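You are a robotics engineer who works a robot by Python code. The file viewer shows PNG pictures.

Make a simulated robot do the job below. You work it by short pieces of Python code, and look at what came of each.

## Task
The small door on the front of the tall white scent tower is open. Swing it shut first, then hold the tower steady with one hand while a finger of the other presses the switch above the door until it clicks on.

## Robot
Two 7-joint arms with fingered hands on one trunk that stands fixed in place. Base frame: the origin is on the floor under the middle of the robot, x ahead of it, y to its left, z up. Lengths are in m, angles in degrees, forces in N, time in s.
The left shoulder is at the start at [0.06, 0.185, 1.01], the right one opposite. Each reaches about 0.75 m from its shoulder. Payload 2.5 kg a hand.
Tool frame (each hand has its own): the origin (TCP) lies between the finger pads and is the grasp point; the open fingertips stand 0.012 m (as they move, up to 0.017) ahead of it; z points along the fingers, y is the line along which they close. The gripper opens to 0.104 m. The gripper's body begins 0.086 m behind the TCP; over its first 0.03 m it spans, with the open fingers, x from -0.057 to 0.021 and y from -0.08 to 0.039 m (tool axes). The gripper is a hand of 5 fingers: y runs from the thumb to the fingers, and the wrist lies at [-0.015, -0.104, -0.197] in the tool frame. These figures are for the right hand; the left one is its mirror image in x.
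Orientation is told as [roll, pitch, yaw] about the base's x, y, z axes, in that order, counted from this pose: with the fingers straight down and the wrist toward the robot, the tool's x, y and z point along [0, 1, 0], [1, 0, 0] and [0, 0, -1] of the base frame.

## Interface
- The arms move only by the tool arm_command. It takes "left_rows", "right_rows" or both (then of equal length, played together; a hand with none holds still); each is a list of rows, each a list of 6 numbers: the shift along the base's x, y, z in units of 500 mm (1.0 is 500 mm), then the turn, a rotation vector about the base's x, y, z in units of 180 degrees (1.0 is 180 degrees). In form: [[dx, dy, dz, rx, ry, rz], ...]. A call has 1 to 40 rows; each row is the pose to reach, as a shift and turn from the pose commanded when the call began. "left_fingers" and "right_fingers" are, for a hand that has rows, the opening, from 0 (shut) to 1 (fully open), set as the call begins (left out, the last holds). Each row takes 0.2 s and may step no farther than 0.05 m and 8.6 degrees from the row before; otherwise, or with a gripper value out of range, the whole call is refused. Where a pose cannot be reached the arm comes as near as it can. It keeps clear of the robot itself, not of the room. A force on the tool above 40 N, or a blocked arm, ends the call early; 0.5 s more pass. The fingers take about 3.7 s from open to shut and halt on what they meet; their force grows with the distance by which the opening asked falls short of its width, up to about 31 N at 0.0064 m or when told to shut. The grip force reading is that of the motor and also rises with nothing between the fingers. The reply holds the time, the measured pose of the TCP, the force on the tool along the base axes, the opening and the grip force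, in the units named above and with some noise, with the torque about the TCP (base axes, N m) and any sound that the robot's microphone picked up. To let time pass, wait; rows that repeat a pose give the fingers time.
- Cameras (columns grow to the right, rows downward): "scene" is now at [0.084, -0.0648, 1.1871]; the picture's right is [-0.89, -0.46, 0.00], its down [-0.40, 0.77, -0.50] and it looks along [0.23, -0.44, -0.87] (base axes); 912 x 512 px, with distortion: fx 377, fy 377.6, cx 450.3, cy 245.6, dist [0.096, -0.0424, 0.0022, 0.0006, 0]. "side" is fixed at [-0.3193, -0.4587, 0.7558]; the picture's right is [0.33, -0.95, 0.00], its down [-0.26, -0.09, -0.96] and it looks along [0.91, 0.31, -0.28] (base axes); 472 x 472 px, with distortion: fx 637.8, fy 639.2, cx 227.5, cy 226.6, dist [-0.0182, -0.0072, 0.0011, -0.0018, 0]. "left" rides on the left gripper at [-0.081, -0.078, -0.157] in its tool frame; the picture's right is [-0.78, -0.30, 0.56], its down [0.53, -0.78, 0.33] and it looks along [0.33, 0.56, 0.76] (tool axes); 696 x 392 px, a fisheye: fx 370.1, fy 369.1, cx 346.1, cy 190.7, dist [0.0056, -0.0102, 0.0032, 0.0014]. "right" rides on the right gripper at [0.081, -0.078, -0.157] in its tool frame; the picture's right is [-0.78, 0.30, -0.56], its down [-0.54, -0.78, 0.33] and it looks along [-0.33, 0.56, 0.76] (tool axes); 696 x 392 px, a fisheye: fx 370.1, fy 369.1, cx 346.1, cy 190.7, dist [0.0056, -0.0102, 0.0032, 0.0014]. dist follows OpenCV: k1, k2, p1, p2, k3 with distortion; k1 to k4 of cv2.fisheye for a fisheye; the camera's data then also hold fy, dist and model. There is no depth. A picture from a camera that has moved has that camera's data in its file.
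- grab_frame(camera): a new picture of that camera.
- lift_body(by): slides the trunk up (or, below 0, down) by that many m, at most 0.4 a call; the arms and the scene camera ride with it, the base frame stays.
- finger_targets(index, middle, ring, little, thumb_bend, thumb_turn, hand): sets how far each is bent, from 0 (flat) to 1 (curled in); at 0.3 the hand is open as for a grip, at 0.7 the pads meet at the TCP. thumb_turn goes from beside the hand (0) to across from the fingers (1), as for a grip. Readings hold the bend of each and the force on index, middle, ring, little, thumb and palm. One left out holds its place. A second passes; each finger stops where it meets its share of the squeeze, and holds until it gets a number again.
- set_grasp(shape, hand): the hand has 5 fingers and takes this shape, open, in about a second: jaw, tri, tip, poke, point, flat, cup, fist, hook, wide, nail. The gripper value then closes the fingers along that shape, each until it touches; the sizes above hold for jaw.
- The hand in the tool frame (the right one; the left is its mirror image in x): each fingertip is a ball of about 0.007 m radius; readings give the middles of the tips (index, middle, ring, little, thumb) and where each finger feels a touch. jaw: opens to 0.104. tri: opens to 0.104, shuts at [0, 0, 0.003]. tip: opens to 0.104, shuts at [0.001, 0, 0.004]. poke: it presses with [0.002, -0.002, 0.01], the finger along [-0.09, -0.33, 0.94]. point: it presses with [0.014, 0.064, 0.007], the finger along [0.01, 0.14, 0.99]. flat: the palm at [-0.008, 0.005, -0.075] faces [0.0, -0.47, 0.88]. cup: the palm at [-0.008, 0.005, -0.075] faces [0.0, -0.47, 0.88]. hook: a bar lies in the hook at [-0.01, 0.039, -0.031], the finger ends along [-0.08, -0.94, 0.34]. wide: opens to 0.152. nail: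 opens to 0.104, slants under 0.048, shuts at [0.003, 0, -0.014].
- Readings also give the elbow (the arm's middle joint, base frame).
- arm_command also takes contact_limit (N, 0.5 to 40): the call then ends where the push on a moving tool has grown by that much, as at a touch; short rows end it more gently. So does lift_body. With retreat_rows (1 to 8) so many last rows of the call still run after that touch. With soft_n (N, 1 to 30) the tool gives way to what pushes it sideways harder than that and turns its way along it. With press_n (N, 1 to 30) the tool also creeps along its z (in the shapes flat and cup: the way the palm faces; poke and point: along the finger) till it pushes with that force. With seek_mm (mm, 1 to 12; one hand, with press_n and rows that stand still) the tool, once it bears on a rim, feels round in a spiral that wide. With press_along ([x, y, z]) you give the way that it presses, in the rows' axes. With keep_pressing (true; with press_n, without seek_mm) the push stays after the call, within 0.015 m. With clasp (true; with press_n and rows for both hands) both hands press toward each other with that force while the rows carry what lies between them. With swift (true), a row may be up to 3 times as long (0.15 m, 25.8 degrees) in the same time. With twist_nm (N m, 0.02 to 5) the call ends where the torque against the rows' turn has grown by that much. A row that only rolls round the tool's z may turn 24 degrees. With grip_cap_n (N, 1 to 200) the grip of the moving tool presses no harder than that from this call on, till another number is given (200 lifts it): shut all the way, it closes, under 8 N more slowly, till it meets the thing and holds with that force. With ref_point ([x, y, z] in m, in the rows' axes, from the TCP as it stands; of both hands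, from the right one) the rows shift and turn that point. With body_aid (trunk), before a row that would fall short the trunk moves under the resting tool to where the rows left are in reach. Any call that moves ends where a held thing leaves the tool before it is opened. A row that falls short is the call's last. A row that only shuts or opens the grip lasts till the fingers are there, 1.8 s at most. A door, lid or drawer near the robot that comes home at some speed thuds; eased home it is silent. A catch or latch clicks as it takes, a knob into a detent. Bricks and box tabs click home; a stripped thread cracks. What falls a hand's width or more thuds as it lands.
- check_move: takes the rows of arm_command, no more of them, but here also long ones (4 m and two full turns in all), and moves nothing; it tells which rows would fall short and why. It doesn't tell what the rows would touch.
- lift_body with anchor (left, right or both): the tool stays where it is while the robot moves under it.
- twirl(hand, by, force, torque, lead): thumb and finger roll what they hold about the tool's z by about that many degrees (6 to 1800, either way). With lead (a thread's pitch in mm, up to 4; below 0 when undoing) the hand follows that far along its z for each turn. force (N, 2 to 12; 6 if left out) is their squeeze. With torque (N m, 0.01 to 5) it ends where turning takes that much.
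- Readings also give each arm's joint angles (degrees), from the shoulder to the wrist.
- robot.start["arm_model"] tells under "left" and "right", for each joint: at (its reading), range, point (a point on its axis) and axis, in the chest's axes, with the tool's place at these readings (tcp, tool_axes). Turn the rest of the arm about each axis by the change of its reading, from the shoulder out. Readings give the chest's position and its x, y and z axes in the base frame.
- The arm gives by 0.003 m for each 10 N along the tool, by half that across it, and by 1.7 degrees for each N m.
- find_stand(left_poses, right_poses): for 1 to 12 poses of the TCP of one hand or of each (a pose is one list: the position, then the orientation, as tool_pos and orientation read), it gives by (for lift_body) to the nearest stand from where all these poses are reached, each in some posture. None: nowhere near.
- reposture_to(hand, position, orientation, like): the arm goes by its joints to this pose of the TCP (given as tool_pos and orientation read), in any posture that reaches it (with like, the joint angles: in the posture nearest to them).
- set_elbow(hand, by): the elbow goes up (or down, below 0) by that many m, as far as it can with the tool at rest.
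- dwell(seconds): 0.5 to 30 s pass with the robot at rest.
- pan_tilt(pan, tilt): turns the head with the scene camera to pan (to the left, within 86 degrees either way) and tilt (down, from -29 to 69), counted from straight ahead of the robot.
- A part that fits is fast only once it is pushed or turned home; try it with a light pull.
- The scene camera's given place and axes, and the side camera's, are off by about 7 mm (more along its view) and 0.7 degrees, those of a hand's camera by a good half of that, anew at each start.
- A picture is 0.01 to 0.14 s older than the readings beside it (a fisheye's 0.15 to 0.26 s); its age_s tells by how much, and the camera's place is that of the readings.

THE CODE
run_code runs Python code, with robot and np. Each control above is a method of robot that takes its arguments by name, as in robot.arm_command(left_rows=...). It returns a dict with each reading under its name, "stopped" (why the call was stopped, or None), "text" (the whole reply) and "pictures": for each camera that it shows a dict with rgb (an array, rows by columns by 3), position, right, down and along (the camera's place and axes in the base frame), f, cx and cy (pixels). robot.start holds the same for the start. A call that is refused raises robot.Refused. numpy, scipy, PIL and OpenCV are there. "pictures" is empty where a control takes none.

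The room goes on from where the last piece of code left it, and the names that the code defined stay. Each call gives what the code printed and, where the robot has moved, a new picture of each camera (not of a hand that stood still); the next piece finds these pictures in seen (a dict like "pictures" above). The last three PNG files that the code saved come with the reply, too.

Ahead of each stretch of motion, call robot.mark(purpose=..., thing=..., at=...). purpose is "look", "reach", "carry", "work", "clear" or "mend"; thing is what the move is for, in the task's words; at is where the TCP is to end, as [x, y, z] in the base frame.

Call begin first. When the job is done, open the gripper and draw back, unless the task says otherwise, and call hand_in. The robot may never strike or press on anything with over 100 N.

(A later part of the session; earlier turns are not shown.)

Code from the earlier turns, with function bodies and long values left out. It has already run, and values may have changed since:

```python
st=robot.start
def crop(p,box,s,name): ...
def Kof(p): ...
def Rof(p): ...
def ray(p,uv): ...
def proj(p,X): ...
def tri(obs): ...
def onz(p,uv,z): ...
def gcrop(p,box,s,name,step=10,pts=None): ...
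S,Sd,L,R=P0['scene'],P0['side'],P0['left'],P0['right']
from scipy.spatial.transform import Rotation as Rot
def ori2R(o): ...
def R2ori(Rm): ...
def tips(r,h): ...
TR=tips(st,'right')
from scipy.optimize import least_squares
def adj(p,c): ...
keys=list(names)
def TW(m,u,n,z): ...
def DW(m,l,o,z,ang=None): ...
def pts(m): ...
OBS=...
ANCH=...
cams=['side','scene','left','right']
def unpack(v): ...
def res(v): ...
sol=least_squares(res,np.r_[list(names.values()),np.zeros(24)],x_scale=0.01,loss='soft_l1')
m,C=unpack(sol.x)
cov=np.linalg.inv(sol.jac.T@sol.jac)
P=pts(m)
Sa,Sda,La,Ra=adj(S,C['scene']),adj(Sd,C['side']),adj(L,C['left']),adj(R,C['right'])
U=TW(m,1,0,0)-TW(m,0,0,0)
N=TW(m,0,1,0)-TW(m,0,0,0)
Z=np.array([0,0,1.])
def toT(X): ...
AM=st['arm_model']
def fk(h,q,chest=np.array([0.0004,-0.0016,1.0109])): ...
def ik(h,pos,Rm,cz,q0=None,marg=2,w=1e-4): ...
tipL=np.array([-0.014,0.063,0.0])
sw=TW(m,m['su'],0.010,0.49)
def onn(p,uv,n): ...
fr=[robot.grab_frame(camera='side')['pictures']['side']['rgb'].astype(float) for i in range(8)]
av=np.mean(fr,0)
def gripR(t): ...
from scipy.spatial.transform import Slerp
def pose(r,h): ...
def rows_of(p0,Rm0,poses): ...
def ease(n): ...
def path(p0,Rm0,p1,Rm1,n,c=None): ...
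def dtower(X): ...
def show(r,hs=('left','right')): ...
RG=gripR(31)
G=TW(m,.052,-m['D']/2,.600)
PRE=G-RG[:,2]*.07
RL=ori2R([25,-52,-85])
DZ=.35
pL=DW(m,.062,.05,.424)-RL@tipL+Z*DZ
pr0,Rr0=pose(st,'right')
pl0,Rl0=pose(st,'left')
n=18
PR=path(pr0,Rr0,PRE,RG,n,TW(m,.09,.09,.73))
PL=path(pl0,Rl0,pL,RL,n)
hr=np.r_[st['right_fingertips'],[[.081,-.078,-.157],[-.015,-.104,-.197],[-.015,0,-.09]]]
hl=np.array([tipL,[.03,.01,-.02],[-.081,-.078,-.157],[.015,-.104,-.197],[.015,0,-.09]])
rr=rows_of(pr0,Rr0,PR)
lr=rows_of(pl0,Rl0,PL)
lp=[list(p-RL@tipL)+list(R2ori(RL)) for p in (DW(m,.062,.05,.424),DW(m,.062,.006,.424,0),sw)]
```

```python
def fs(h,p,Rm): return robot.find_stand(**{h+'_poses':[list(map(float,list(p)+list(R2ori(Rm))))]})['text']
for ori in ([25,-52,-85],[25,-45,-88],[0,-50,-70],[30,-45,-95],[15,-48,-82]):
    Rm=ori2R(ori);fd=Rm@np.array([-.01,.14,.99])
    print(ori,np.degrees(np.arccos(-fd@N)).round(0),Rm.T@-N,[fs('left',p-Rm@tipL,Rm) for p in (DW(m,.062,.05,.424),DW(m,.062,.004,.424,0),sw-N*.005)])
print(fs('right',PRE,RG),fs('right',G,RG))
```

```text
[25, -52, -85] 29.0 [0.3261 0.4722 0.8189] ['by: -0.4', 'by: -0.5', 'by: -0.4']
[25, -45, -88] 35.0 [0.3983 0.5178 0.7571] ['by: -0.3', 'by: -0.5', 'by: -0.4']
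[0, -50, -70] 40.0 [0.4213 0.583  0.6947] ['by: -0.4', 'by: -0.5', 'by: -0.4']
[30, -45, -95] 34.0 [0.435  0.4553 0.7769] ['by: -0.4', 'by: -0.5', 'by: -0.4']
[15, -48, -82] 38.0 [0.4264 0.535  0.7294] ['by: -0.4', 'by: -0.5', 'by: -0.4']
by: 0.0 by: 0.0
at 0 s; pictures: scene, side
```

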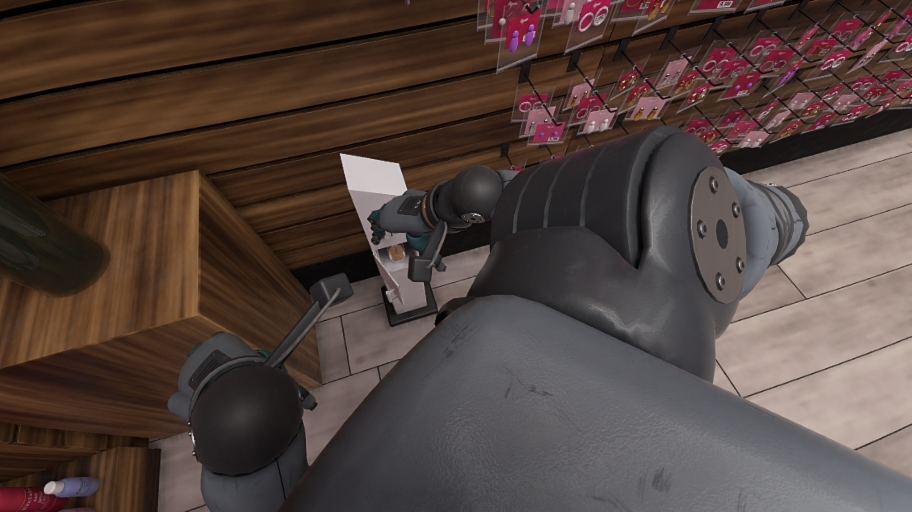

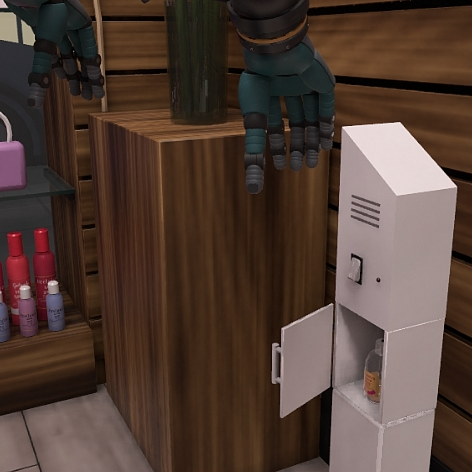

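```python
def dry(ori,dz,l=.062,over=.0,t=31):
    Rm=ori2R(ori)
    tp=[DW(m,l,.05,.424)]+[DW(m,l,.009-over,.424,a) for a in np.linspace(m['ang'],0,6)]+[DW(m,l,.04,.44,0),sw+N*.03,sw-N*(.002+over)]
    pl=PL[::3]+[(p-Rm@tipL+Z*dz,Rm) for p in tp]
    Rg=gripR(t)
    pr=PR[::3]+[(G-Rg[:,2]*.07+Z*dz,Rg)]*7+[(G+Z*dz,Rg)]*3
    tx=robot.check_move(left_rows=rows_of(pl0,Rl0,pl),right_rows=rows_of(pr0,Rr0,pr))['text']
    return ' | '.join(x for x in tx.split('\n') if 'fingertips' not in x)
for ori in ([25,-52,-85],[25,-45,-88]):
    for dz in (.35,.40,.45):
        print(ori,dz,dry(ori,dz,over=.006))
```

```text
[25, -52, -85] 0.35 every row is in reach
[25, -52, -85] 0.4 every row is in reach
[25, -52, -85] 0.45 every row is in reach
[25, -45, -88] 0.35 every row is in reach
[25, -45, -88] 0.4 every row is in reach
[25, -45, -88] 0.45 every row is in reach
at 0 s; pictures: scene, side
```

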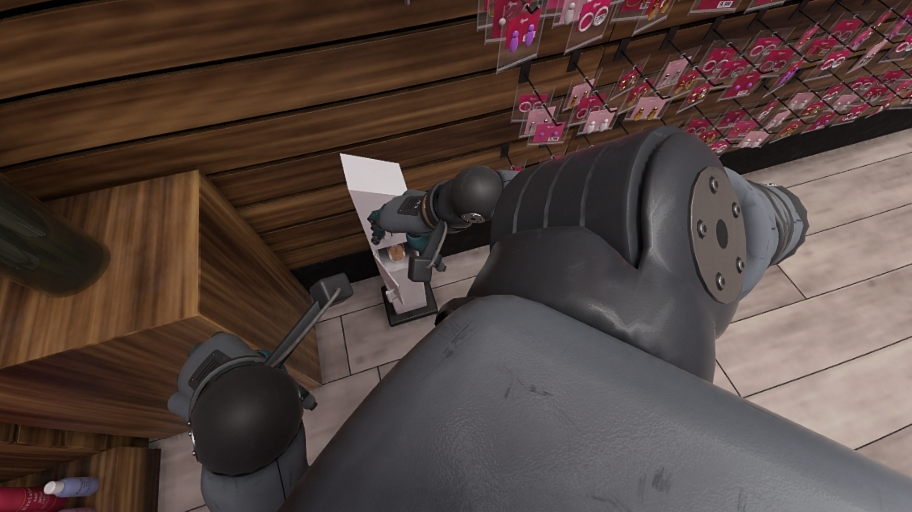

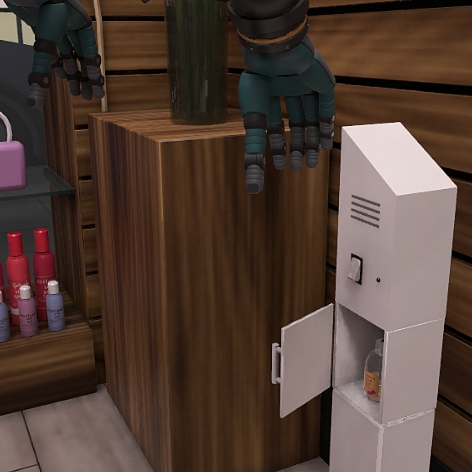

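```python
DZ=.39
print(dry([25,-52,-85],DZ,over=.015))
pLlow=DW(m,.062,.045,.424)-RL@tipL; pL=pLlow+Z*DZ
robot.mark(purpose='reach',thing='small door of the scent tower',at=[float(v) for v in pLlow])
r=robot.set_grasp(shape='point',hand='left');show(r,('left',))
n=16
PR=path(pr0,Rr0,PRE,RG,n,TW(m,.09,.09,.715));PL=path(pl0,Rl0,pL,RL,n)
r=robot.arm_command(left_rows=rows_of(pl0,Rl0,PL),right_rows=rows_of(pr0,Rr0,PR));show(r)
print(pL,PRE)
```

```text
every row is in reach
t 1.6 stopped None
  left_tool_pos: [0.3205, -0.0498, 0.6995]
  left_orientation: [0.1, 0.2, 0.1]
  left_ft_force: [0.0, 0.0, 0.2]
  left_wrist_torque: [-0.02, -0.03, 0.01]
  left_width: 0.0
  left_finger_force: 0.1
  left_shape: point
  left_bend: [0.26, 0.96, 0.97, 0.95, 0.99, 0.59]
  left_finger forces: [0.0, 0.0, 0.1, 0.1, 0.0, 0.0]
  left_fingertips: [[-0.0139, 0.0656, -0.0006], [0.0097, -0.0078, -0.0519], [0.0244, -0.0114, -0.0594], [0.0375, -0.0108, -0.0595], [-0.0178, 0.0328, -0.027]]
  left_joint angles: [5.8, -6.6, -54.9, 121.8, -29.8, -105.3, 40.7]
  left_elbow: [0.0957, 0.1392, 0.7469]
  trunk travel left (down, up): [-0.565, 0.285]
  chest position: [0.0003, -0.0016, 1.0109]
  head pan, tilt: [-62.6, 60.1]
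t 6.0 stopped None
  left_tool_pos: [0.3926, -0.2274, 0.7682]
  left_orientation: [25.1, -51.8, -85.4]
  left_ft_force: [-0.5, 0.1, 0.4]
  left_wrist_torque: [0.0, -0.03, -0.01]
  left_width: 0.0961
  left_finger_force: 0.1
  left_shape: point
  left_bend: [0.29, 1.0, 1.0, 1.0, 0.98, 0.87]
  left_finger forces: [0.0, 0.1, 0.0, 0.1, 0.0, 0.0]
  left_fingertips: [[-0.0144, 0.0625, 0.0004], [0.0101, -0.0071, -0.0571], [0.0249, -0.0101, -0.0628], [0.0376, -0.0099, -0.0666], [-0.018, 0.0308, -0.0268]]
  left_joint angles: [34.0, 10.9, -72.2, 95.6, -23.2, -8.0, 43.2]
  left_elbow: [0.2181, 0.2166, 0.7912]
  right_tool_pos: [0.3916, -0.4372, 0.6611]
  right_orientation: [30.9, 0.3, -44.9]
  right_ft_force: [-1.0, 0.8, 0.5]
  right_wrist_torque: [0.0, -0.01, 0.01]
  right_width: 0.1038
  right_finger_force: 0.1
  right_shape: jaw
  right_bend: [0.3, 0.3, 0.3, 0.3, 0.3, 0.97]
  right_finger forces: [0.1, 0.0, 0.1, 0.0, 0.0, 0.0]
  right_fingertips: [[0.0052, 0.0581, 0.0032], [-0.0114, 0.0583, 0.0035], [-0.0277, 0.0589, 0.0001], [-0.0428, 0.0574, -0.0191], [0.0005, -0.0589, 0.002]]
  right_joint angles: [-25.2, 40.1, 29.9, 101.7, 49.3, -47.1, 40.1]
  right_elbow: [-0.0078, -0.3667, 0.8237]
  left joints allow a turn about the tool's z of: [140.0, -30.0]
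  right joints allow a turn about the tool's z of: [160.0, -20.0]
  trunk travel left (down, up): [-0.565, 0.285]
  chest position: [0.0018, -0.0019, 1.0098]
  head pan, tilt: [-62.6, 60.1]
[ 0.3924 -0.2292  0.768 ] [ 0.3921 -0.4366  0.66  ]
at 6 s; pictures: scene, right, left, side
```

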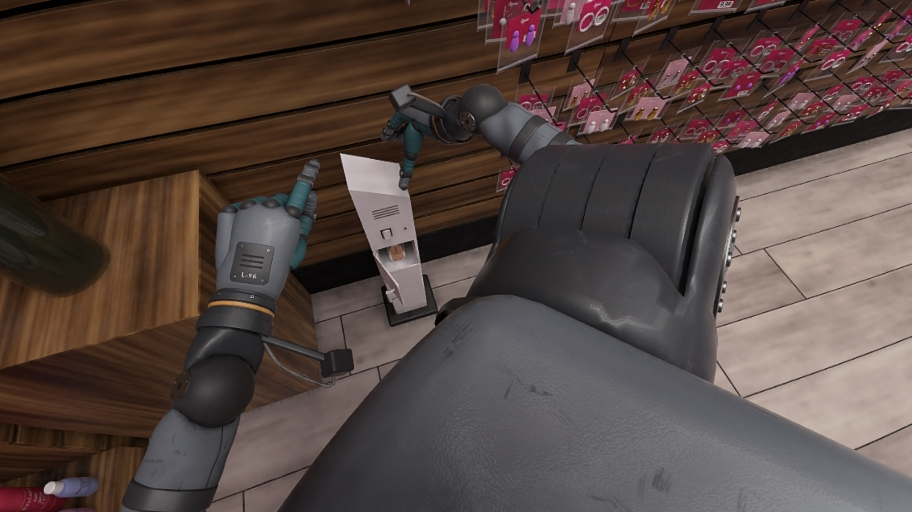

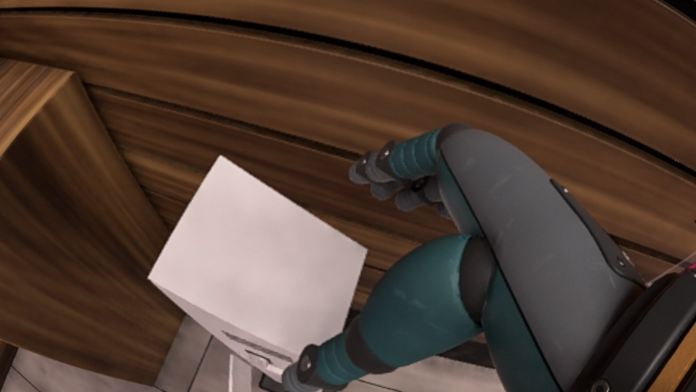

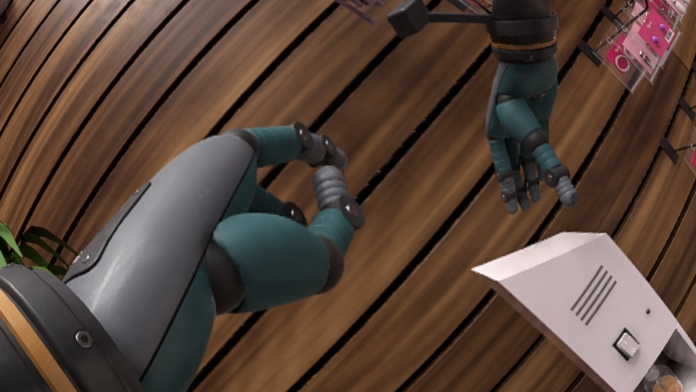

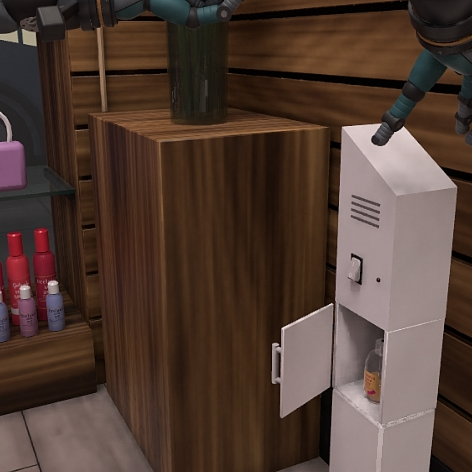

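```python
r1=r;P1=dict(seen)
cmdL=[pL.copy(),RL.copy()];cmdR=[PRE.copy(),RG.copy()]
L1=adj(P1['left'],C['left']);R1=adj(P1['right'],C['right'])
pl,Rl=pose(r1,'left')
for nme,uv in dict(ip=(348,212),mcp=(322,265),base=(235,265),tip=(328,180),idx=(336,158),midpip=(295,215)).items():
    o,d=ray(L1,uv);o=Rl.T@(o-pl);d=Rl.T@d
    print(nme,[(o+d*(x-o[0])/d[0]).round(3) for x in (-.018,-.01,0,.01)])
gcrop(P1['left'],(460,210,696,392),5,'a.png',pts=proj(L1,list(P.values())),step=20)
gcrop(P1['right'],(130,140,400,392),4,'b.png',pts=proj(R1,list(P.values())),step=20)
gcrop(P1['left'],(200,100,400,330),4,'c.png',pts=proj(L1,tips(r1,'left')),step=20)
```

```text
ip [array([-0.018,  0.014, -0.016]), array([-0.01 ,  0.026,  0.001]), array([0.   , 0.04 , 0.023]), array([0.01 , 0.054, 0.045])]
mcp [array([-0.018, -0.023, -0.053]), array([-0.01 , -0.016, -0.04 ]), array([ 0.   , -0.007, -0.024]), array([ 0.01 ,  0.001, -0.008])]
base [array([-0.018, -0.032, -0.095]), array([-0.01 , -0.026, -0.087]), array([ 0.   , -0.019, -0.077]), array([ 0.01 , -0.012, -0.068])]
tip [array([-0.018,  0.03 , -0.025]), array([-0.01 ,  0.044, -0.009]), array([0.   , 0.06 , 0.011]), array([0.01 , 0.077, 0.032])]
idx [array([-0.018,  0.056, -0.006]), array([-0.01 ,  0.072,  0.012]), array([0.   , 0.093, 0.036]), array([0.01 , 0.113, 0.059])]
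midpip [array([-0.018, -0.003, -0.061]), array([-0.01 ,  0.006, -0.049]), array([ 0.   ,  0.017, -0.034]), array([ 0.01 ,  0.029, -0.019])]
at 6 s; pictures: a.png, b.png, c.png
```

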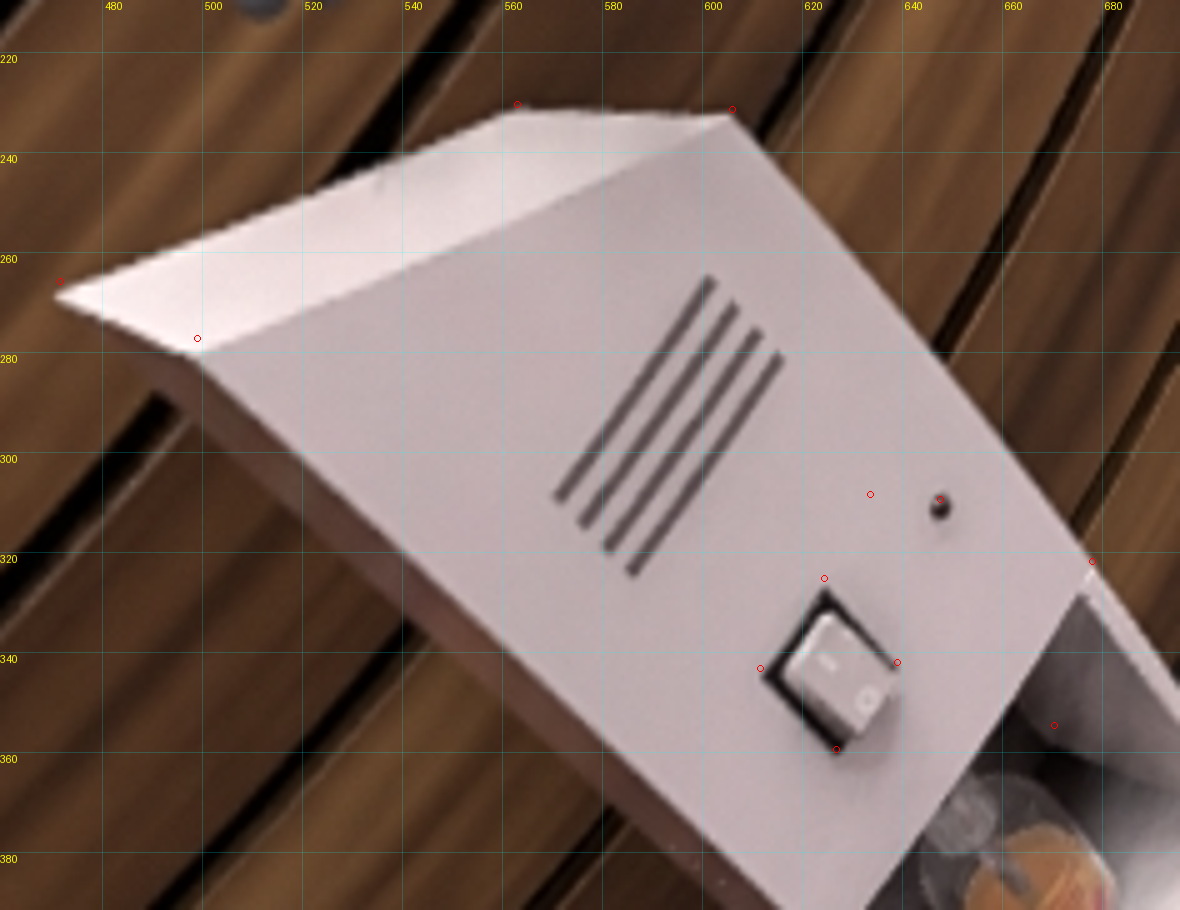

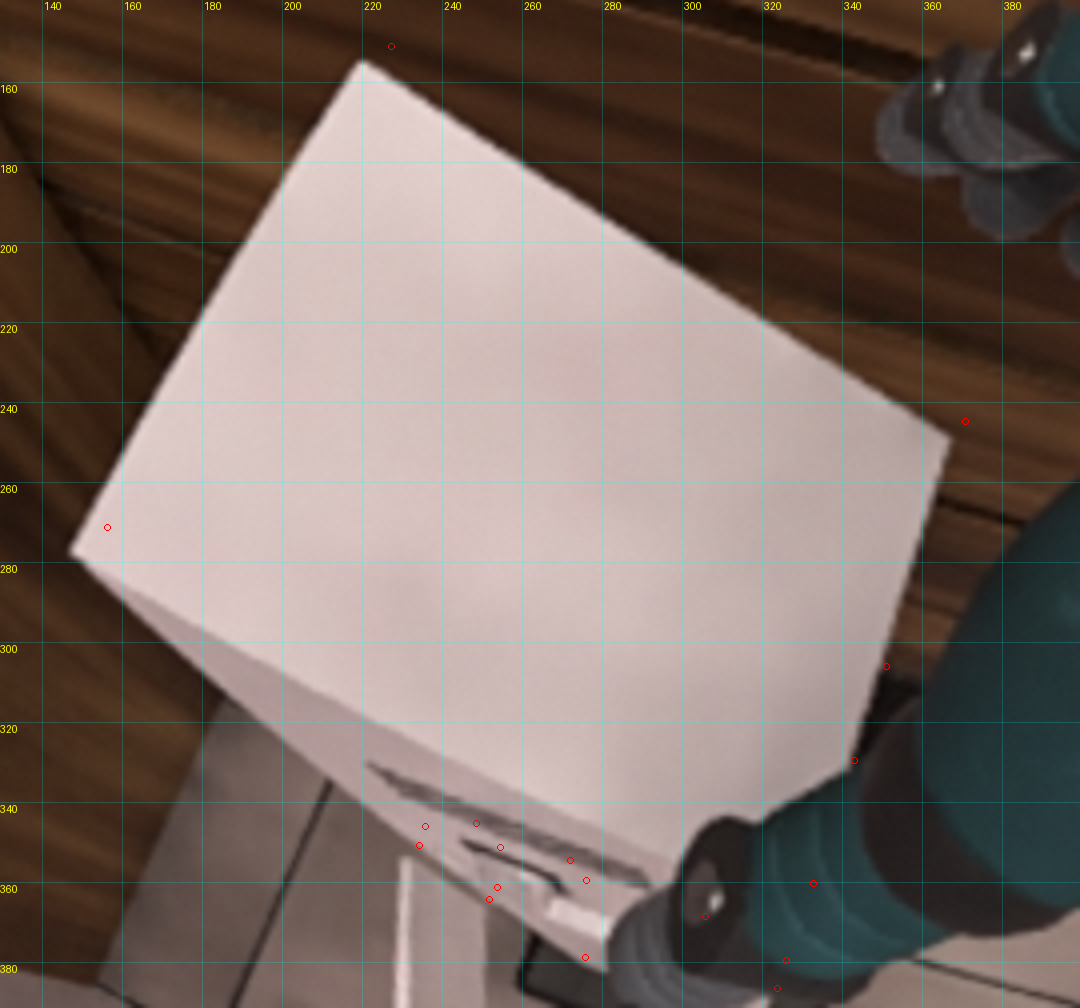

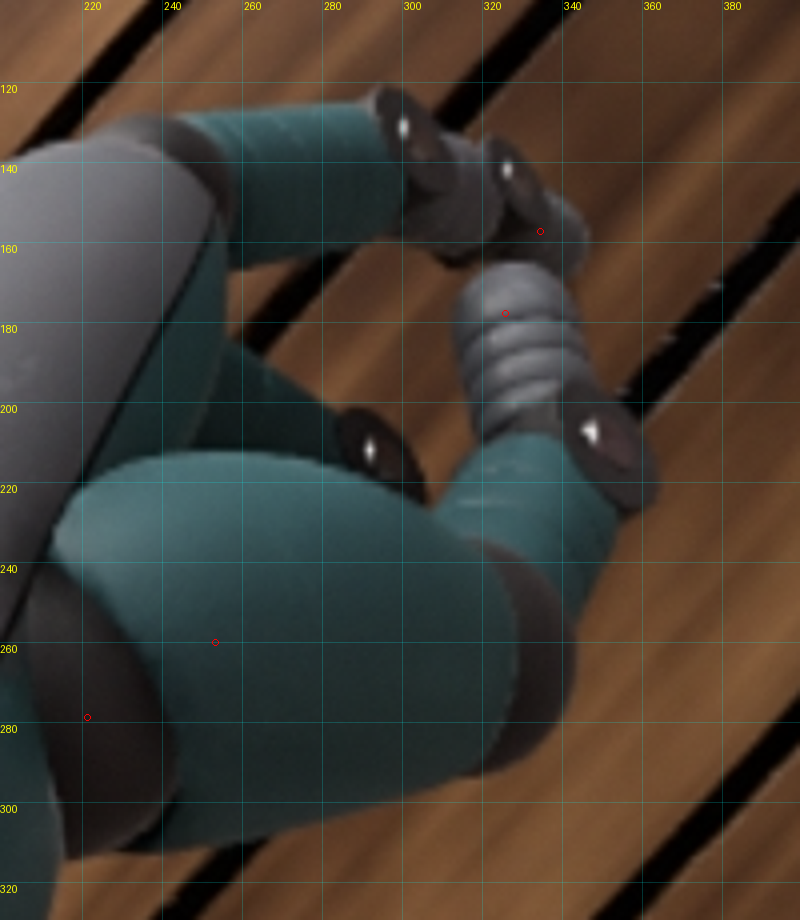

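```python
OBS+=[('left',P1['left'],dict(tbl=(470.3,269),tfl=(497.5,280.7),tbr=(562.5,231.3),tfr=(605.8,232.3),stl=(611.5,345),str=(624.7,326.8),sbl=(627,361),sbr=(639.3,343),led=(647.7,311),otr=(678,323.5))),
      ('right',P1['right'],dict(tbl=(219.5,154),tfl=(146.7,277.5),tbr=(367.3,249)))]
def refit():
    global sol,m,C,P,U,N,Sda,cov
    nv=len(keys)+24
    def res2(v):
        m,C=unpack(v[:nv]);P=pts(m);r=[];E=v[nv:].reshape(-1,6)
        for (c,p,o),e in zip(OBS,E):
            q=adj(p,C[c]+(e if c!='side' else 0)); r+=list((proj(q,[P[k] for k in o])-np.array(list(o.values()))).ravel()/0.6)
            r+=list(e[:3]/.0007)+list(e[3:]/np.radians(.12))
        for c,p,X,uv in ANCH: r+=list((proj(adj(p,C[c]),X)[0]-uv)/(1.0 if c in('side','scene') else 2.))
        for c in cams:
            s=1 if c in('side','scene') else .6
            r+=list(C[c][:3]/(np.array([.004,.004,.008])*s))+list(C[c][3:]/(np.radians(.45)*s))
        return np.array(r)
    sol=least_squares(res2,np.r_[sol.x[:nv],np.zeros(6*len(OBS))],x_scale=.01,loss='soft_l1')
    m,C=unpack(sol.x[:nv]);P=pts(m);cov=np.linalg.inv(sol.jac.T@sol.jac)
    U=TW(m,1,0,0)-TW(m,0,0,0);N=TW(m,0,1,0)-TW(m,0,0,0);Sda=adj(Sd,C['side'])
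    print({k:(round(float(m[k]),4),round(float(np.sqrt(cov[i,i])),4)) for i,k in enumerate(keys)},sol.cost,np.abs(sol.fun).max())
    for c in cams: print(c,C[c][:3].round(4),np.degrees(C[c][3:]).round(2))
ANCH+=[('right',R,TR[1],(381.3,184)),('right',R,TR[0],(361.5,169.5)),('left',P1['left'],tips(r1,'left')[0],(333,159)),('left',P1['left'],tips(r1,'left')[4],(328.5,180))]
refit()
tipL=np.array(r1['left_fingertips'][0])
HS=dict(idx=(tipL,.007),idip=(tipL+[0,-.002,-.018],.008),ipip=(tipL+[.002,-.012,-.04],.0095),th=([-.018,.031,-.027],.009),thip=([-.016,.010,-.022],.012),thm=([-.012,-.02,-.045],.015),m=([.011,.022,-.022],.01),r=([.028,.02,-.026],.01),l=([.045,.015,-.036],.01))
def clear(tp,Rm,ang):
    o=DW(m,0,0,0,ang);el=DW(m,1,0,0,ang)-o;eo=DW(m,0,1,0,ang)-o;out={}
    for k,(c,rad) in HS.items():
        X=tp+Rm@(np.array(c)-tipL);l,oo,z=(X-o)@el,(X-o)@eo,X[2]
        dd=np.linalg.norm([l-np.clip(l,0,m['dl']),oo,z-np.clip(z,m['dzb'],m['dzt'])])-.002-rad
        dh=np.linalg.norm([l-m['hl'],oo-np.clip(oo,0,m['ho']),z-np.clip(z,m['hzb'],m['hzt'])])-.0045-rad
        out[k]=(round(dd*1000),round(dh*1000))
    return out
for l in (.062,.055):
  for a in (70,45,20,0): print(l,a,clear(DW(m,l,.009,.424,np.radians(a)),RL,np.radians(a)))
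print(clear(pl+Rl@tipL-Z*DZ,RL,m['ang']))
q=r1['right_joint angles']
for cz in (.9,.8,.7,.62):
    q,e,Pn=ik('right',PRE,RG,cz,q);print(cz,round(e,4),q.round(0),toT(Pn[3]).round(2))
```

```text
{'x': (0.4248, 0.0011), 'y': (-0.3429, 0.0006), 'a': (-2.3573, 0.0041), 'W': (0.1001, 0.0006), 'D': (0.0848, 0.0005), 'h1': (0.6595, 0.0007), 'h2': (0.5995, 0.0008), 'zt': (0.443, 0.0013), 'zb': (0.3215, 0.0019), 'z0': (0.0277, 0.0047), 'hu': (0.0009, 0.0007), 'hn': (0.0051, 0.0008), 'ang': (1.2217, 0.0073), 'dl': (0.0968, 0.0009), 'dzt': (0.441, 0.0012), 'dzb': (0.3254, 0.0018), 'su': (0.0402, 0.0005), 'sz': (0.4988, 0.001), 'sw': (0.0108, 0.0002), 'sh': (0.0163, 0.0003), 'lu': (0.0802, 0.0007), 'lz': (0.4992, 0.0011), 'hl': (0.0824, 0.001), 'ho': (0.0223, 0.0005), 'hzt': (0.4087, 0.0015), 'hzb': (0.3578, 0.0017)} 26.57626863626529 2.32922275637801
side [ 0.0024 -0.0026  0.0051] [-0.09 -0.1   0.67]
scene [0.0003 0.0031 0.0159] [-0.33 -0.15  0.12]
left [ 0.0004 -0.0011  0.0033] [0.16 0.01 0.06]
right [0.0017 0.0001 0.0112] [-0.18 -0.1   0.21]
0.062 70 {'idx': (0, 14), 'idip': (7, 12), 'ipip': (22, 19), 'th': (23, 4), 'thip': (31, 10), 'thm': (59, 43), 'm': (47, 23), 'r': (62, 40), 'l': (81, 59)}
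0.062 45 {'idx': (0, 14), 'idip': (12, 14), 'ipip': (33, 22), 'th': (34, 10), 'thip': (42, 17), 'thm': (74, 49), 'm': (47, 33), 'r': (58, 50), 'l': (75, 70)}
0.062 20 {'idx': (0, 14), 'idip': (15, 17), 'ipip': (37, 29), 'th': (39, 20), 'thip': (44, 28), 'thm': (77, 59), 'm': (39, 43), 'r': (43, 60), 'l': (54, 80)}
0.062 0 {'idx': (0, 14), 'idip': (15, 21), 'ipip': (35, 36), 'th': (36, 28), 'thip': (39, 36), 'thm': (67, 68), 'm': (26, 50), 'r': (25, 66), 'l': (33, 86)}
0.055 70 {'idx': (0, 20), 'idip': (7, 15), 'ipip': (22, 17), 'th': (23, 0), 'thip': (31, 7), 'thm': (58, 39), 'm': (47, 25), 'r': (62, 42), 'l': (81, 61)}
0.055 45 {'idx': (0, 20), 'idip': (12, 18), 'ipip': (33, 23), 'th': (34, 12), 'thip': (42, 19), 'thm': (74, 49), 'm': (47, 38), 'r': (58, 55), 'l': (75, 74)}
0.055 20 {'idx': (0, 20), 'idip': (15, 22), 'ipip': (37, 33), 'th': (39, 25), 'thip': (44, 32), 'thm': (77, 62), 'm': (39, 49), 'r': (43, 66), 'l': (55, 86)}
0.055 0 {'idx': (0, 20), 'idip': (15, 26), 'ipip': (35, 40), 'th': (36, 34), 'thip': (39, 42), 'thm': (67, 73), 'm': (26, 57), 'r': (25, 73), 'l': (36, 93)}
{'idx': (37, 22), 'idip': (44, 27), 'ipip': (58, 42), 'th': (60, 37), 'thip': (68, 44), 'thm': (95, 76), 'm': (83, 59), 'r': (99, 75), 'l': (118, 95)}
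0.9 0.0 [-26.  48.  42. 113.  55. -64.  48.] [0.34 0.26 0.74]
0.8 0.0 [-22.  59.  52. 115.  64. -79.  54.] [0.34 0.22 0.68]
0.7 0.0 [-15.  74.  58. 109.  74. -89.  58.] [0.34 0.19 0.64]
0.62 0.0 [-12.  88.  61.  99.  82. -94.  59.] [0.33 0.17 0.63]
at 6 s; pictures: none, as the robot has not moved
```

```python
robot.mark(purpose='reach',thing='small door of the scent tower',at=[float(v) for v in pl-Z*.386])
r=robot.lift_body(by=-.386,anchor='right');show(r)
print(toT(tips(r,'left')[0]),toT(r['right_tool_pos']))
```

```text
t 12.3 stopped None
  left_tool_pos: [0.3914, -0.229, 0.3819]
  left_orientation: [25.0, -51.8, -85.2]
  left_ft_force: [-0.4, 0.0, -0.6]
  left_wrist_torque: [0.02, 0.03, 0.01]
  left_width: 0.0961
  left_finger_force: 0.1
  left_shape: point
  left_bend: [0.29, 1.0, 1.0, 1.0, 0.98, 0.87]
  left_finger forces: [0.1, 0.0, 0.0, 0.0, 0.0, 0.1]
  left_fingertips: [[-0.0144, 0.0625, 0.0004], [0.0101, -0.0071, -0.0571], [0.0249, -0.0101, -0.0628], [0.0376, -0.0099, -0.0666], [-0.018, 0.0308, -0.0268]]
  left_joint angles: [33.6, 10.5, -71.6, 95.4, -20.1, -7.9, 39.6]
  left_elbow: [0.2095, 0.2136, 0.4025]
  right_tool_pos: [0.3888, -0.4355, 0.6613]
  right_orientation: [30.9, 0.3, -44.9]
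  right_ft_force: [0.3, 0.7, -0.7]
  right_wrist_torque: [-0.02, -0.01, 0.0]
  right_width: 0.1038
  right_finger_force: 0.1
  right_shape: jaw
  right_bend: [0.3, 0.3, 0.3, 0.3, 0.3, 0.97]
  right_finger forces: [0.1, 0.0, 0.1, 0.0, 0.1, 0.0]
  right_fingertips: [[0.0052, 0.0581, 0.0032], [-0.0114, 0.0583, 0.0035], [-0.0277, 0.0589, 0.0001], [-0.0428, 0.0574, -0.0191], [0.0005, -0.0589, 0.002]]
  right_joint angles: [-13.6, 87.8, 63.6, 99.5, 81.9, -94.9, 59.1]
  right_elbow: [0.0697, -0.4534, 0.63]
  trunk travel left (down, up): [-0.179, 0.671]
  chest position: [0.0008, -0.0014, 0.6245]
  head pan, tilt: [-62.6, 60.1]
[-0.0187  0.0791  0.427 ] [ 0.0909 -0.0402  0.6613]
at 12 s; pictures: scene, left, side
```

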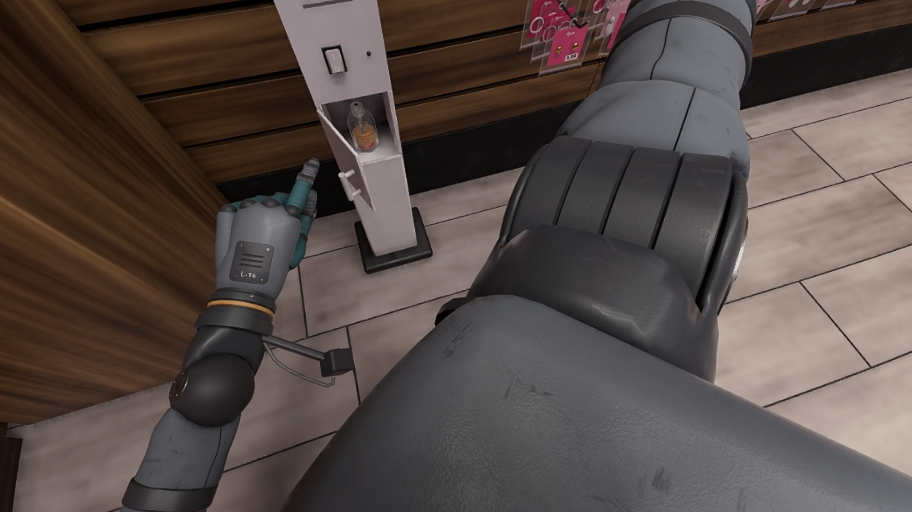

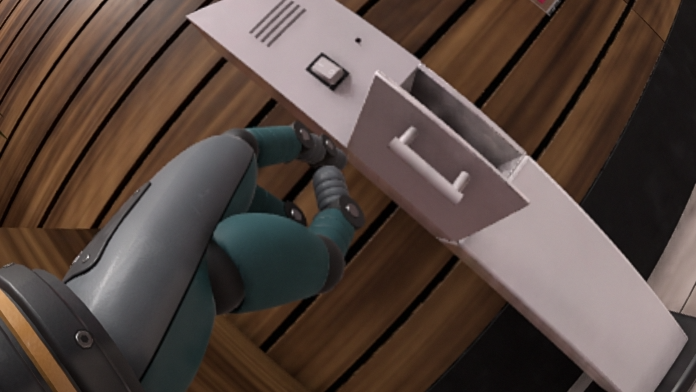

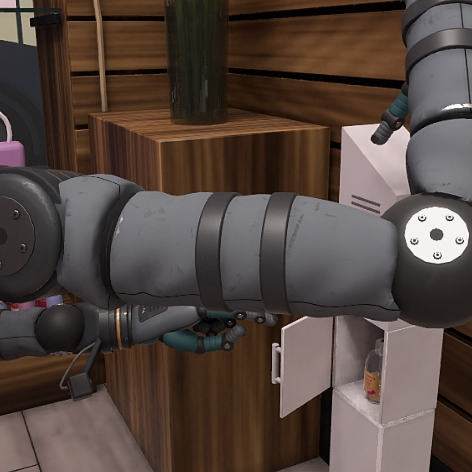

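```python
r2=r;P2=dict(seen)
L2=adj(P2['left'],C['left']);S2=adj(P2['scene'],C['scene'])
gcrop(P2['left'],(290,30,550,260),5,'a.png',pts=proj(L2,list(P.values())),step=20)
gcrop(P2['scene'],(290,20,440,220),6,'b.png',pts=proj(S2,list(P.values())+[tips(r2,'left')[0]]),step=20)
gcrop(P2['left'],(298,44,358,100),16,'c.png',step=10)
```

```text
at 12 s; pictures: a.png, b.png, c.png
```

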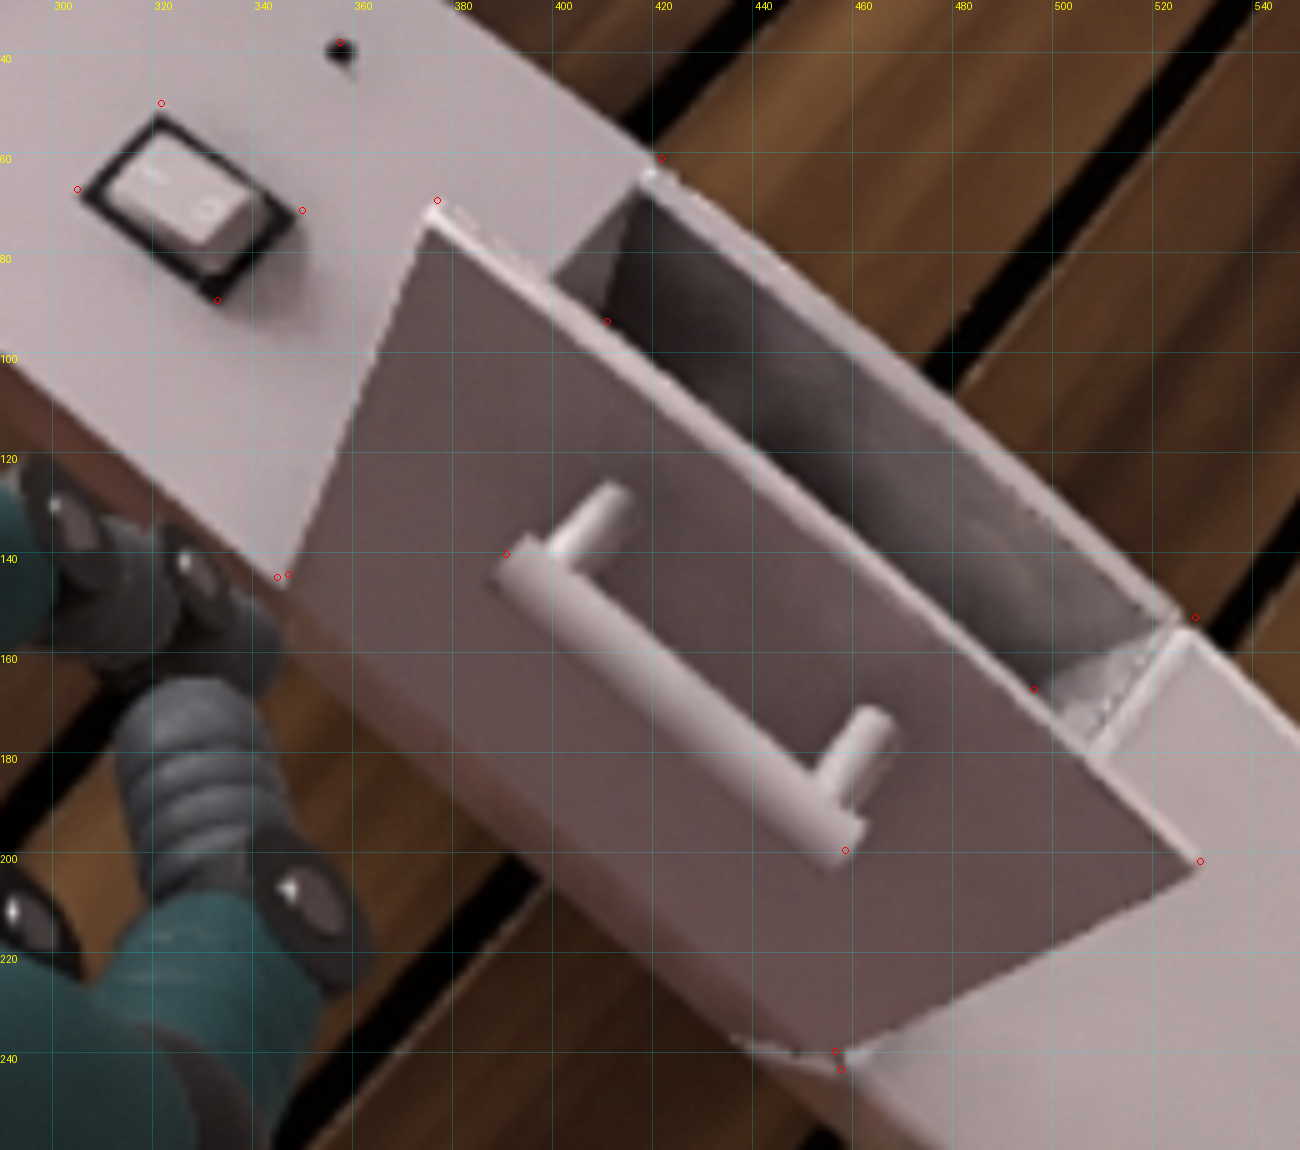

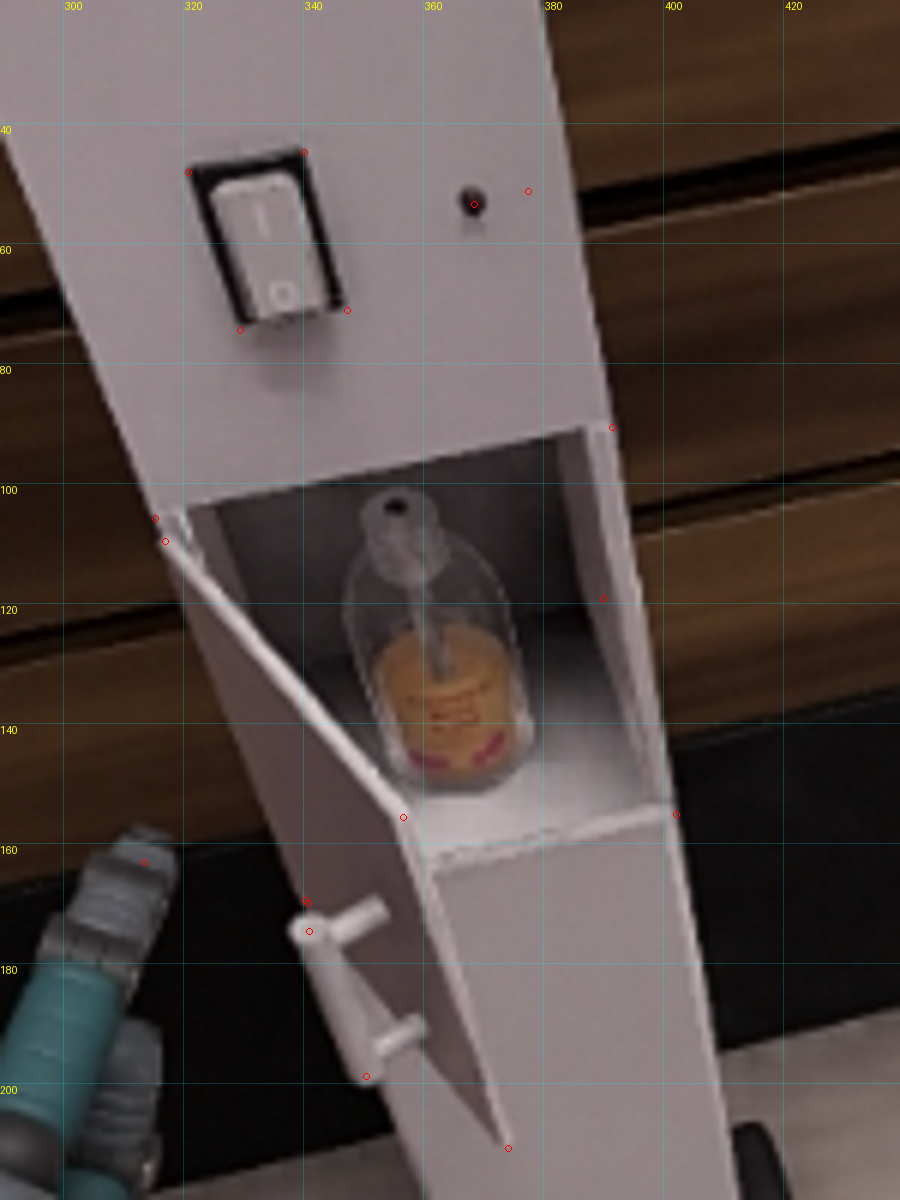

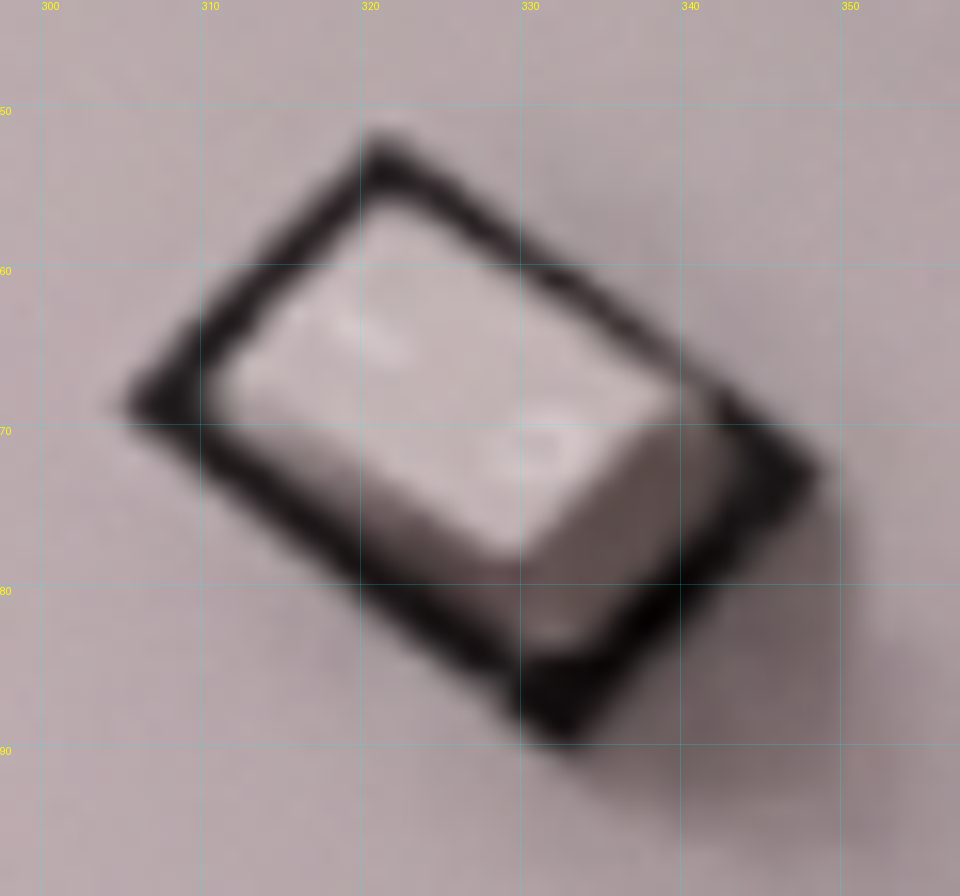

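```python
OBS+=[('left',P2['left'],dict(stl=(304.8,68.8),str=(321.2,51.5),sbl=(333,90.7),sbr=(349.2,73),led=(357.7,40),dtf=(375.5,71.5),dbf=(529.3,203),otr=(420.5,62.5),obr=(527.5,154.5),ht=(391,141.3),hb=(459.5,199))),
      ('scene',P2['scene'],dict(stl=(321,47),str=(340.3,44),sbl=(329.5,73.8),sbr=(347,71),led=(368.2,53),dtf=(357,155.3),dbf=(374,211),otr=(391.5,90.3),obr=(402,155),ht=(340.7,174.3),dth=(317,109)))]
ANCH+=[('scene',P2['scene'],tips(r2,'left')[0],(312.7,163))]
refit()
pl,Rl=pose(r2,'left');t0=pl+Rl@tipL
LD,ZD=.064,.428
angs=[92,84,76,68,60,52,44,36,28,21,15,10,6.5,4,2,1,0]
tp=[DW(m,LD+.004*np.clip((a-70)/30,0,1),.009,ZD,np.radians(a)) for a in angs]
print(toT(t0),toT(np.array(tp))[[0,1,-1]])
rows=rows_of(pl,Rl,[(p-Rl@tipL,Rl) for p in tp])
ck=robot.check_move(left_rows=rows)['text'];print(ck)
if ck.startswith('every'):
    robot.mark(purpose='work',thing='small door of the scent tower',at=[float(v) for v in tp[-1]-Rl@tipL])
    r=robot.arm_command(left_rows=rows,contact_limit=2.5);show(r,('left',))
    print(toT(tips(r,'left')[0]),toT(r['right_tool_pos']))
```

```text
{'x': (0.4248, 0.0008), 'y': (-0.343, 0.0006), 'a': (-2.3568, 0.0039), 'W': (0.0999, 0.0005), 'D': (0.0848, 0.0005), 'h1': (0.6595, 0.0006), 'h2': (0.5994, 0.0007), 'zt': (0.4431, 0.0008), 'zb': (0.3214, 0.0011), 'z0': (0.0282, 0.0037), 'hu': (0.001, 0.0006), 'hn': (0.0052, 0.0007), 'ang': (1.2245, 0.0063), 'dl': (0.0967, 0.0007), 'dzt': (0.4412, 0.0007), 'dzb': (0.325, 0.001), 'su': (0.0402, 0.0004), 'sz': (0.4988, 0.0007), 'sw': (0.0107, 0.0002), 'sh': (0.0164, 0.0002), 'lu': (0.0801, 0.0006), 'lz': (0.4989, 0.0007), 'hl': (0.0826, 0.0008), 'ho': (0.0219, 0.0004), 'hzt': (0.4086, 0.0008), 'hzb': (0.3578, 0.001)} 34.14516793796001 2.397000797460775
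side [ 0.0025 -0.0028  0.005 ] [-0.11 -0.1   0.65]
scene [0.0001 0.003  0.0172] [-0.34 -0.11  0.08]
left [ 0.0003 -0.0009  0.003 ] [0.27 0.02 0.11]
right [0.0018 0.0003 0.0115] [-0.15 -0.12  0.19]
[-0.0188  0.0792  0.427 ] [[-0.0103  0.0718  0.428 ]
 [-0.001   0.0716  0.428 ]
 [ 0.065   0.0142  0.428 ]]
every row is in reach
left fingertips at the last pose, as now bent (base frame): [[0.368, -0.378, 0.428], [0.358, -0.287, 0.411], [0.368, -0.275, 0.416], [0.377, -0.267, 0.421], [0.35, -0.342, 0.417]]
t 17.8 stopped None
  left_tool_pos: [0.378, -0.3335, 0.3828]
  left_orientation: [25.0, -51.8, -85.2]
  left_ft_force: [-0.3, -0.8, -0.2]
  left_wrist_torque: [0.01, -0.01, 0.01]
  left_width: 0.0002
  left_finger_force: 0.2
  left_shape: point
  left_bend: [0.29, 1.0, 1.0, 1.0, 0.98, 0.87]
  left_finger forces: [0.1, 0.1, 0.0, 0.1, 0.1, 0.0]
  left_fingertips: [[-0.0144, 0.0625, 0.0004], [0.0101, -0.0071, -0.0571], [0.0249, -0.0101, -0.0628], [0.0376, -0.0099, -0.0666], [-0.018, 0.0308, -0.0268]]
  left_joint angles: [35.2, -10.6, -75.0, 74.9, -44.1, -10.0, 59.6]
  left_elbow: [0.2151, 0.1167, 0.4135]
  left joints allow a turn about the tool's z of: [90.0, 0.0]
  trunk travel left (down, up): [-0.179, 0.671]
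  chest position: [0.0008, -0.0017, 0.625]
  head pan, tilt: [-62.6, 60.1]
[0.0645 0.0147 0.4279] [ 0.091  -0.0401  0.6611]
at 18 s; pictures: scene, left, side
```

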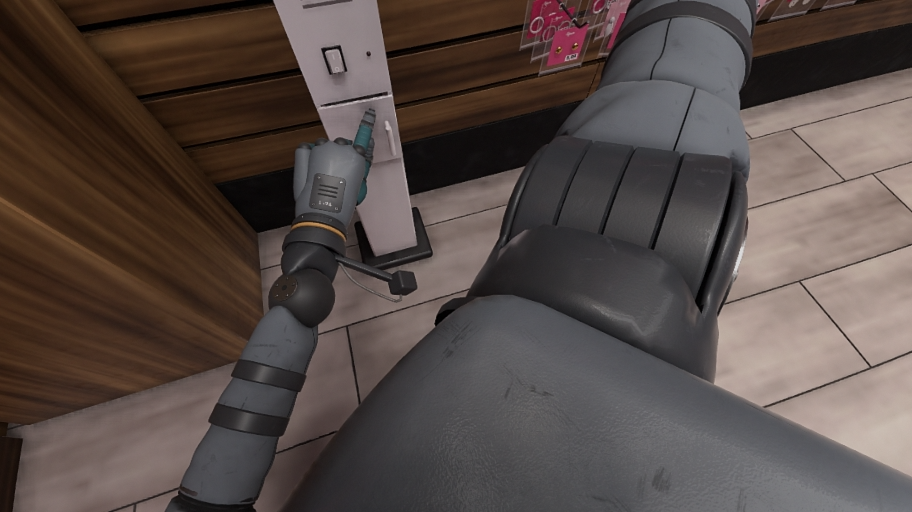

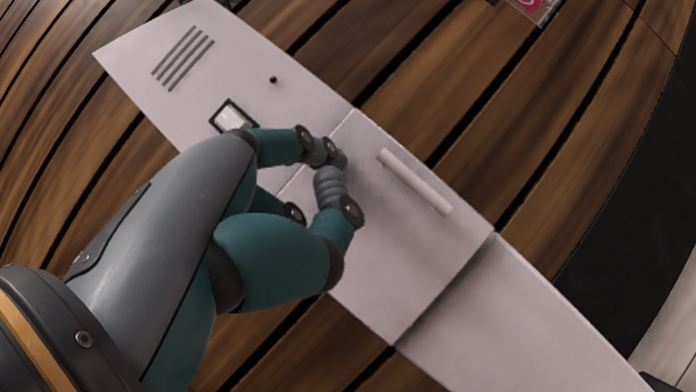

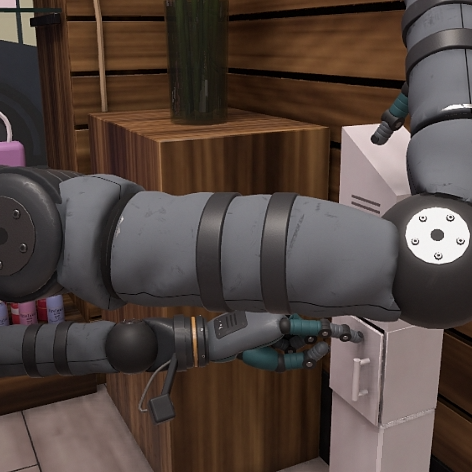

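```python
r3=r;P3=dict(seen);print(r['text'][-400:])
L3=adj(P3['left'],C['left']);S3=adj(P3['scene'],C['scene'])
Pc=pts(dict(m,ang=0.))
gcrop(P3['side'],(320,310,410,440),9,'a.png',pts=proj(Sda,list(Pc.values())+[tips(r3,'left')[0]]),step=10)
gcrop(P3['scene'],(305,80,415,170),10,'b.png',pts=proj(S3,list(Pc.values())),step=10)
gcrop(P3['left'],(260,80,520,360),4,'c.png',pts=proj(L3,list(Pc.values())),step=20)
```

```text
0574, -0.0191], [0.0005, -0.0589, 0.002]]
right_joint angles: [-13.6, 87.7, 63.6, 99.7, 81.8, -94.9, 59.2]
right_elbow: [0.0699, -0.4584, 0.6291]
left joints allow a turn about the tool's z of: [90.0, 0.0]
trunk travel left (down, up): [-0.179, 0.671]
chest position: [0.0008, -0.0017, 0.625]
chest axes: [[1.0, 0.0, -0.0024], [0.0, 1.0, 0.0031], [0.0024, -0.0031, 1.0]]
head pan, tilt: [-62.6, 60.1]
at 18 s; pictures: a.png, b.png, c.png
```

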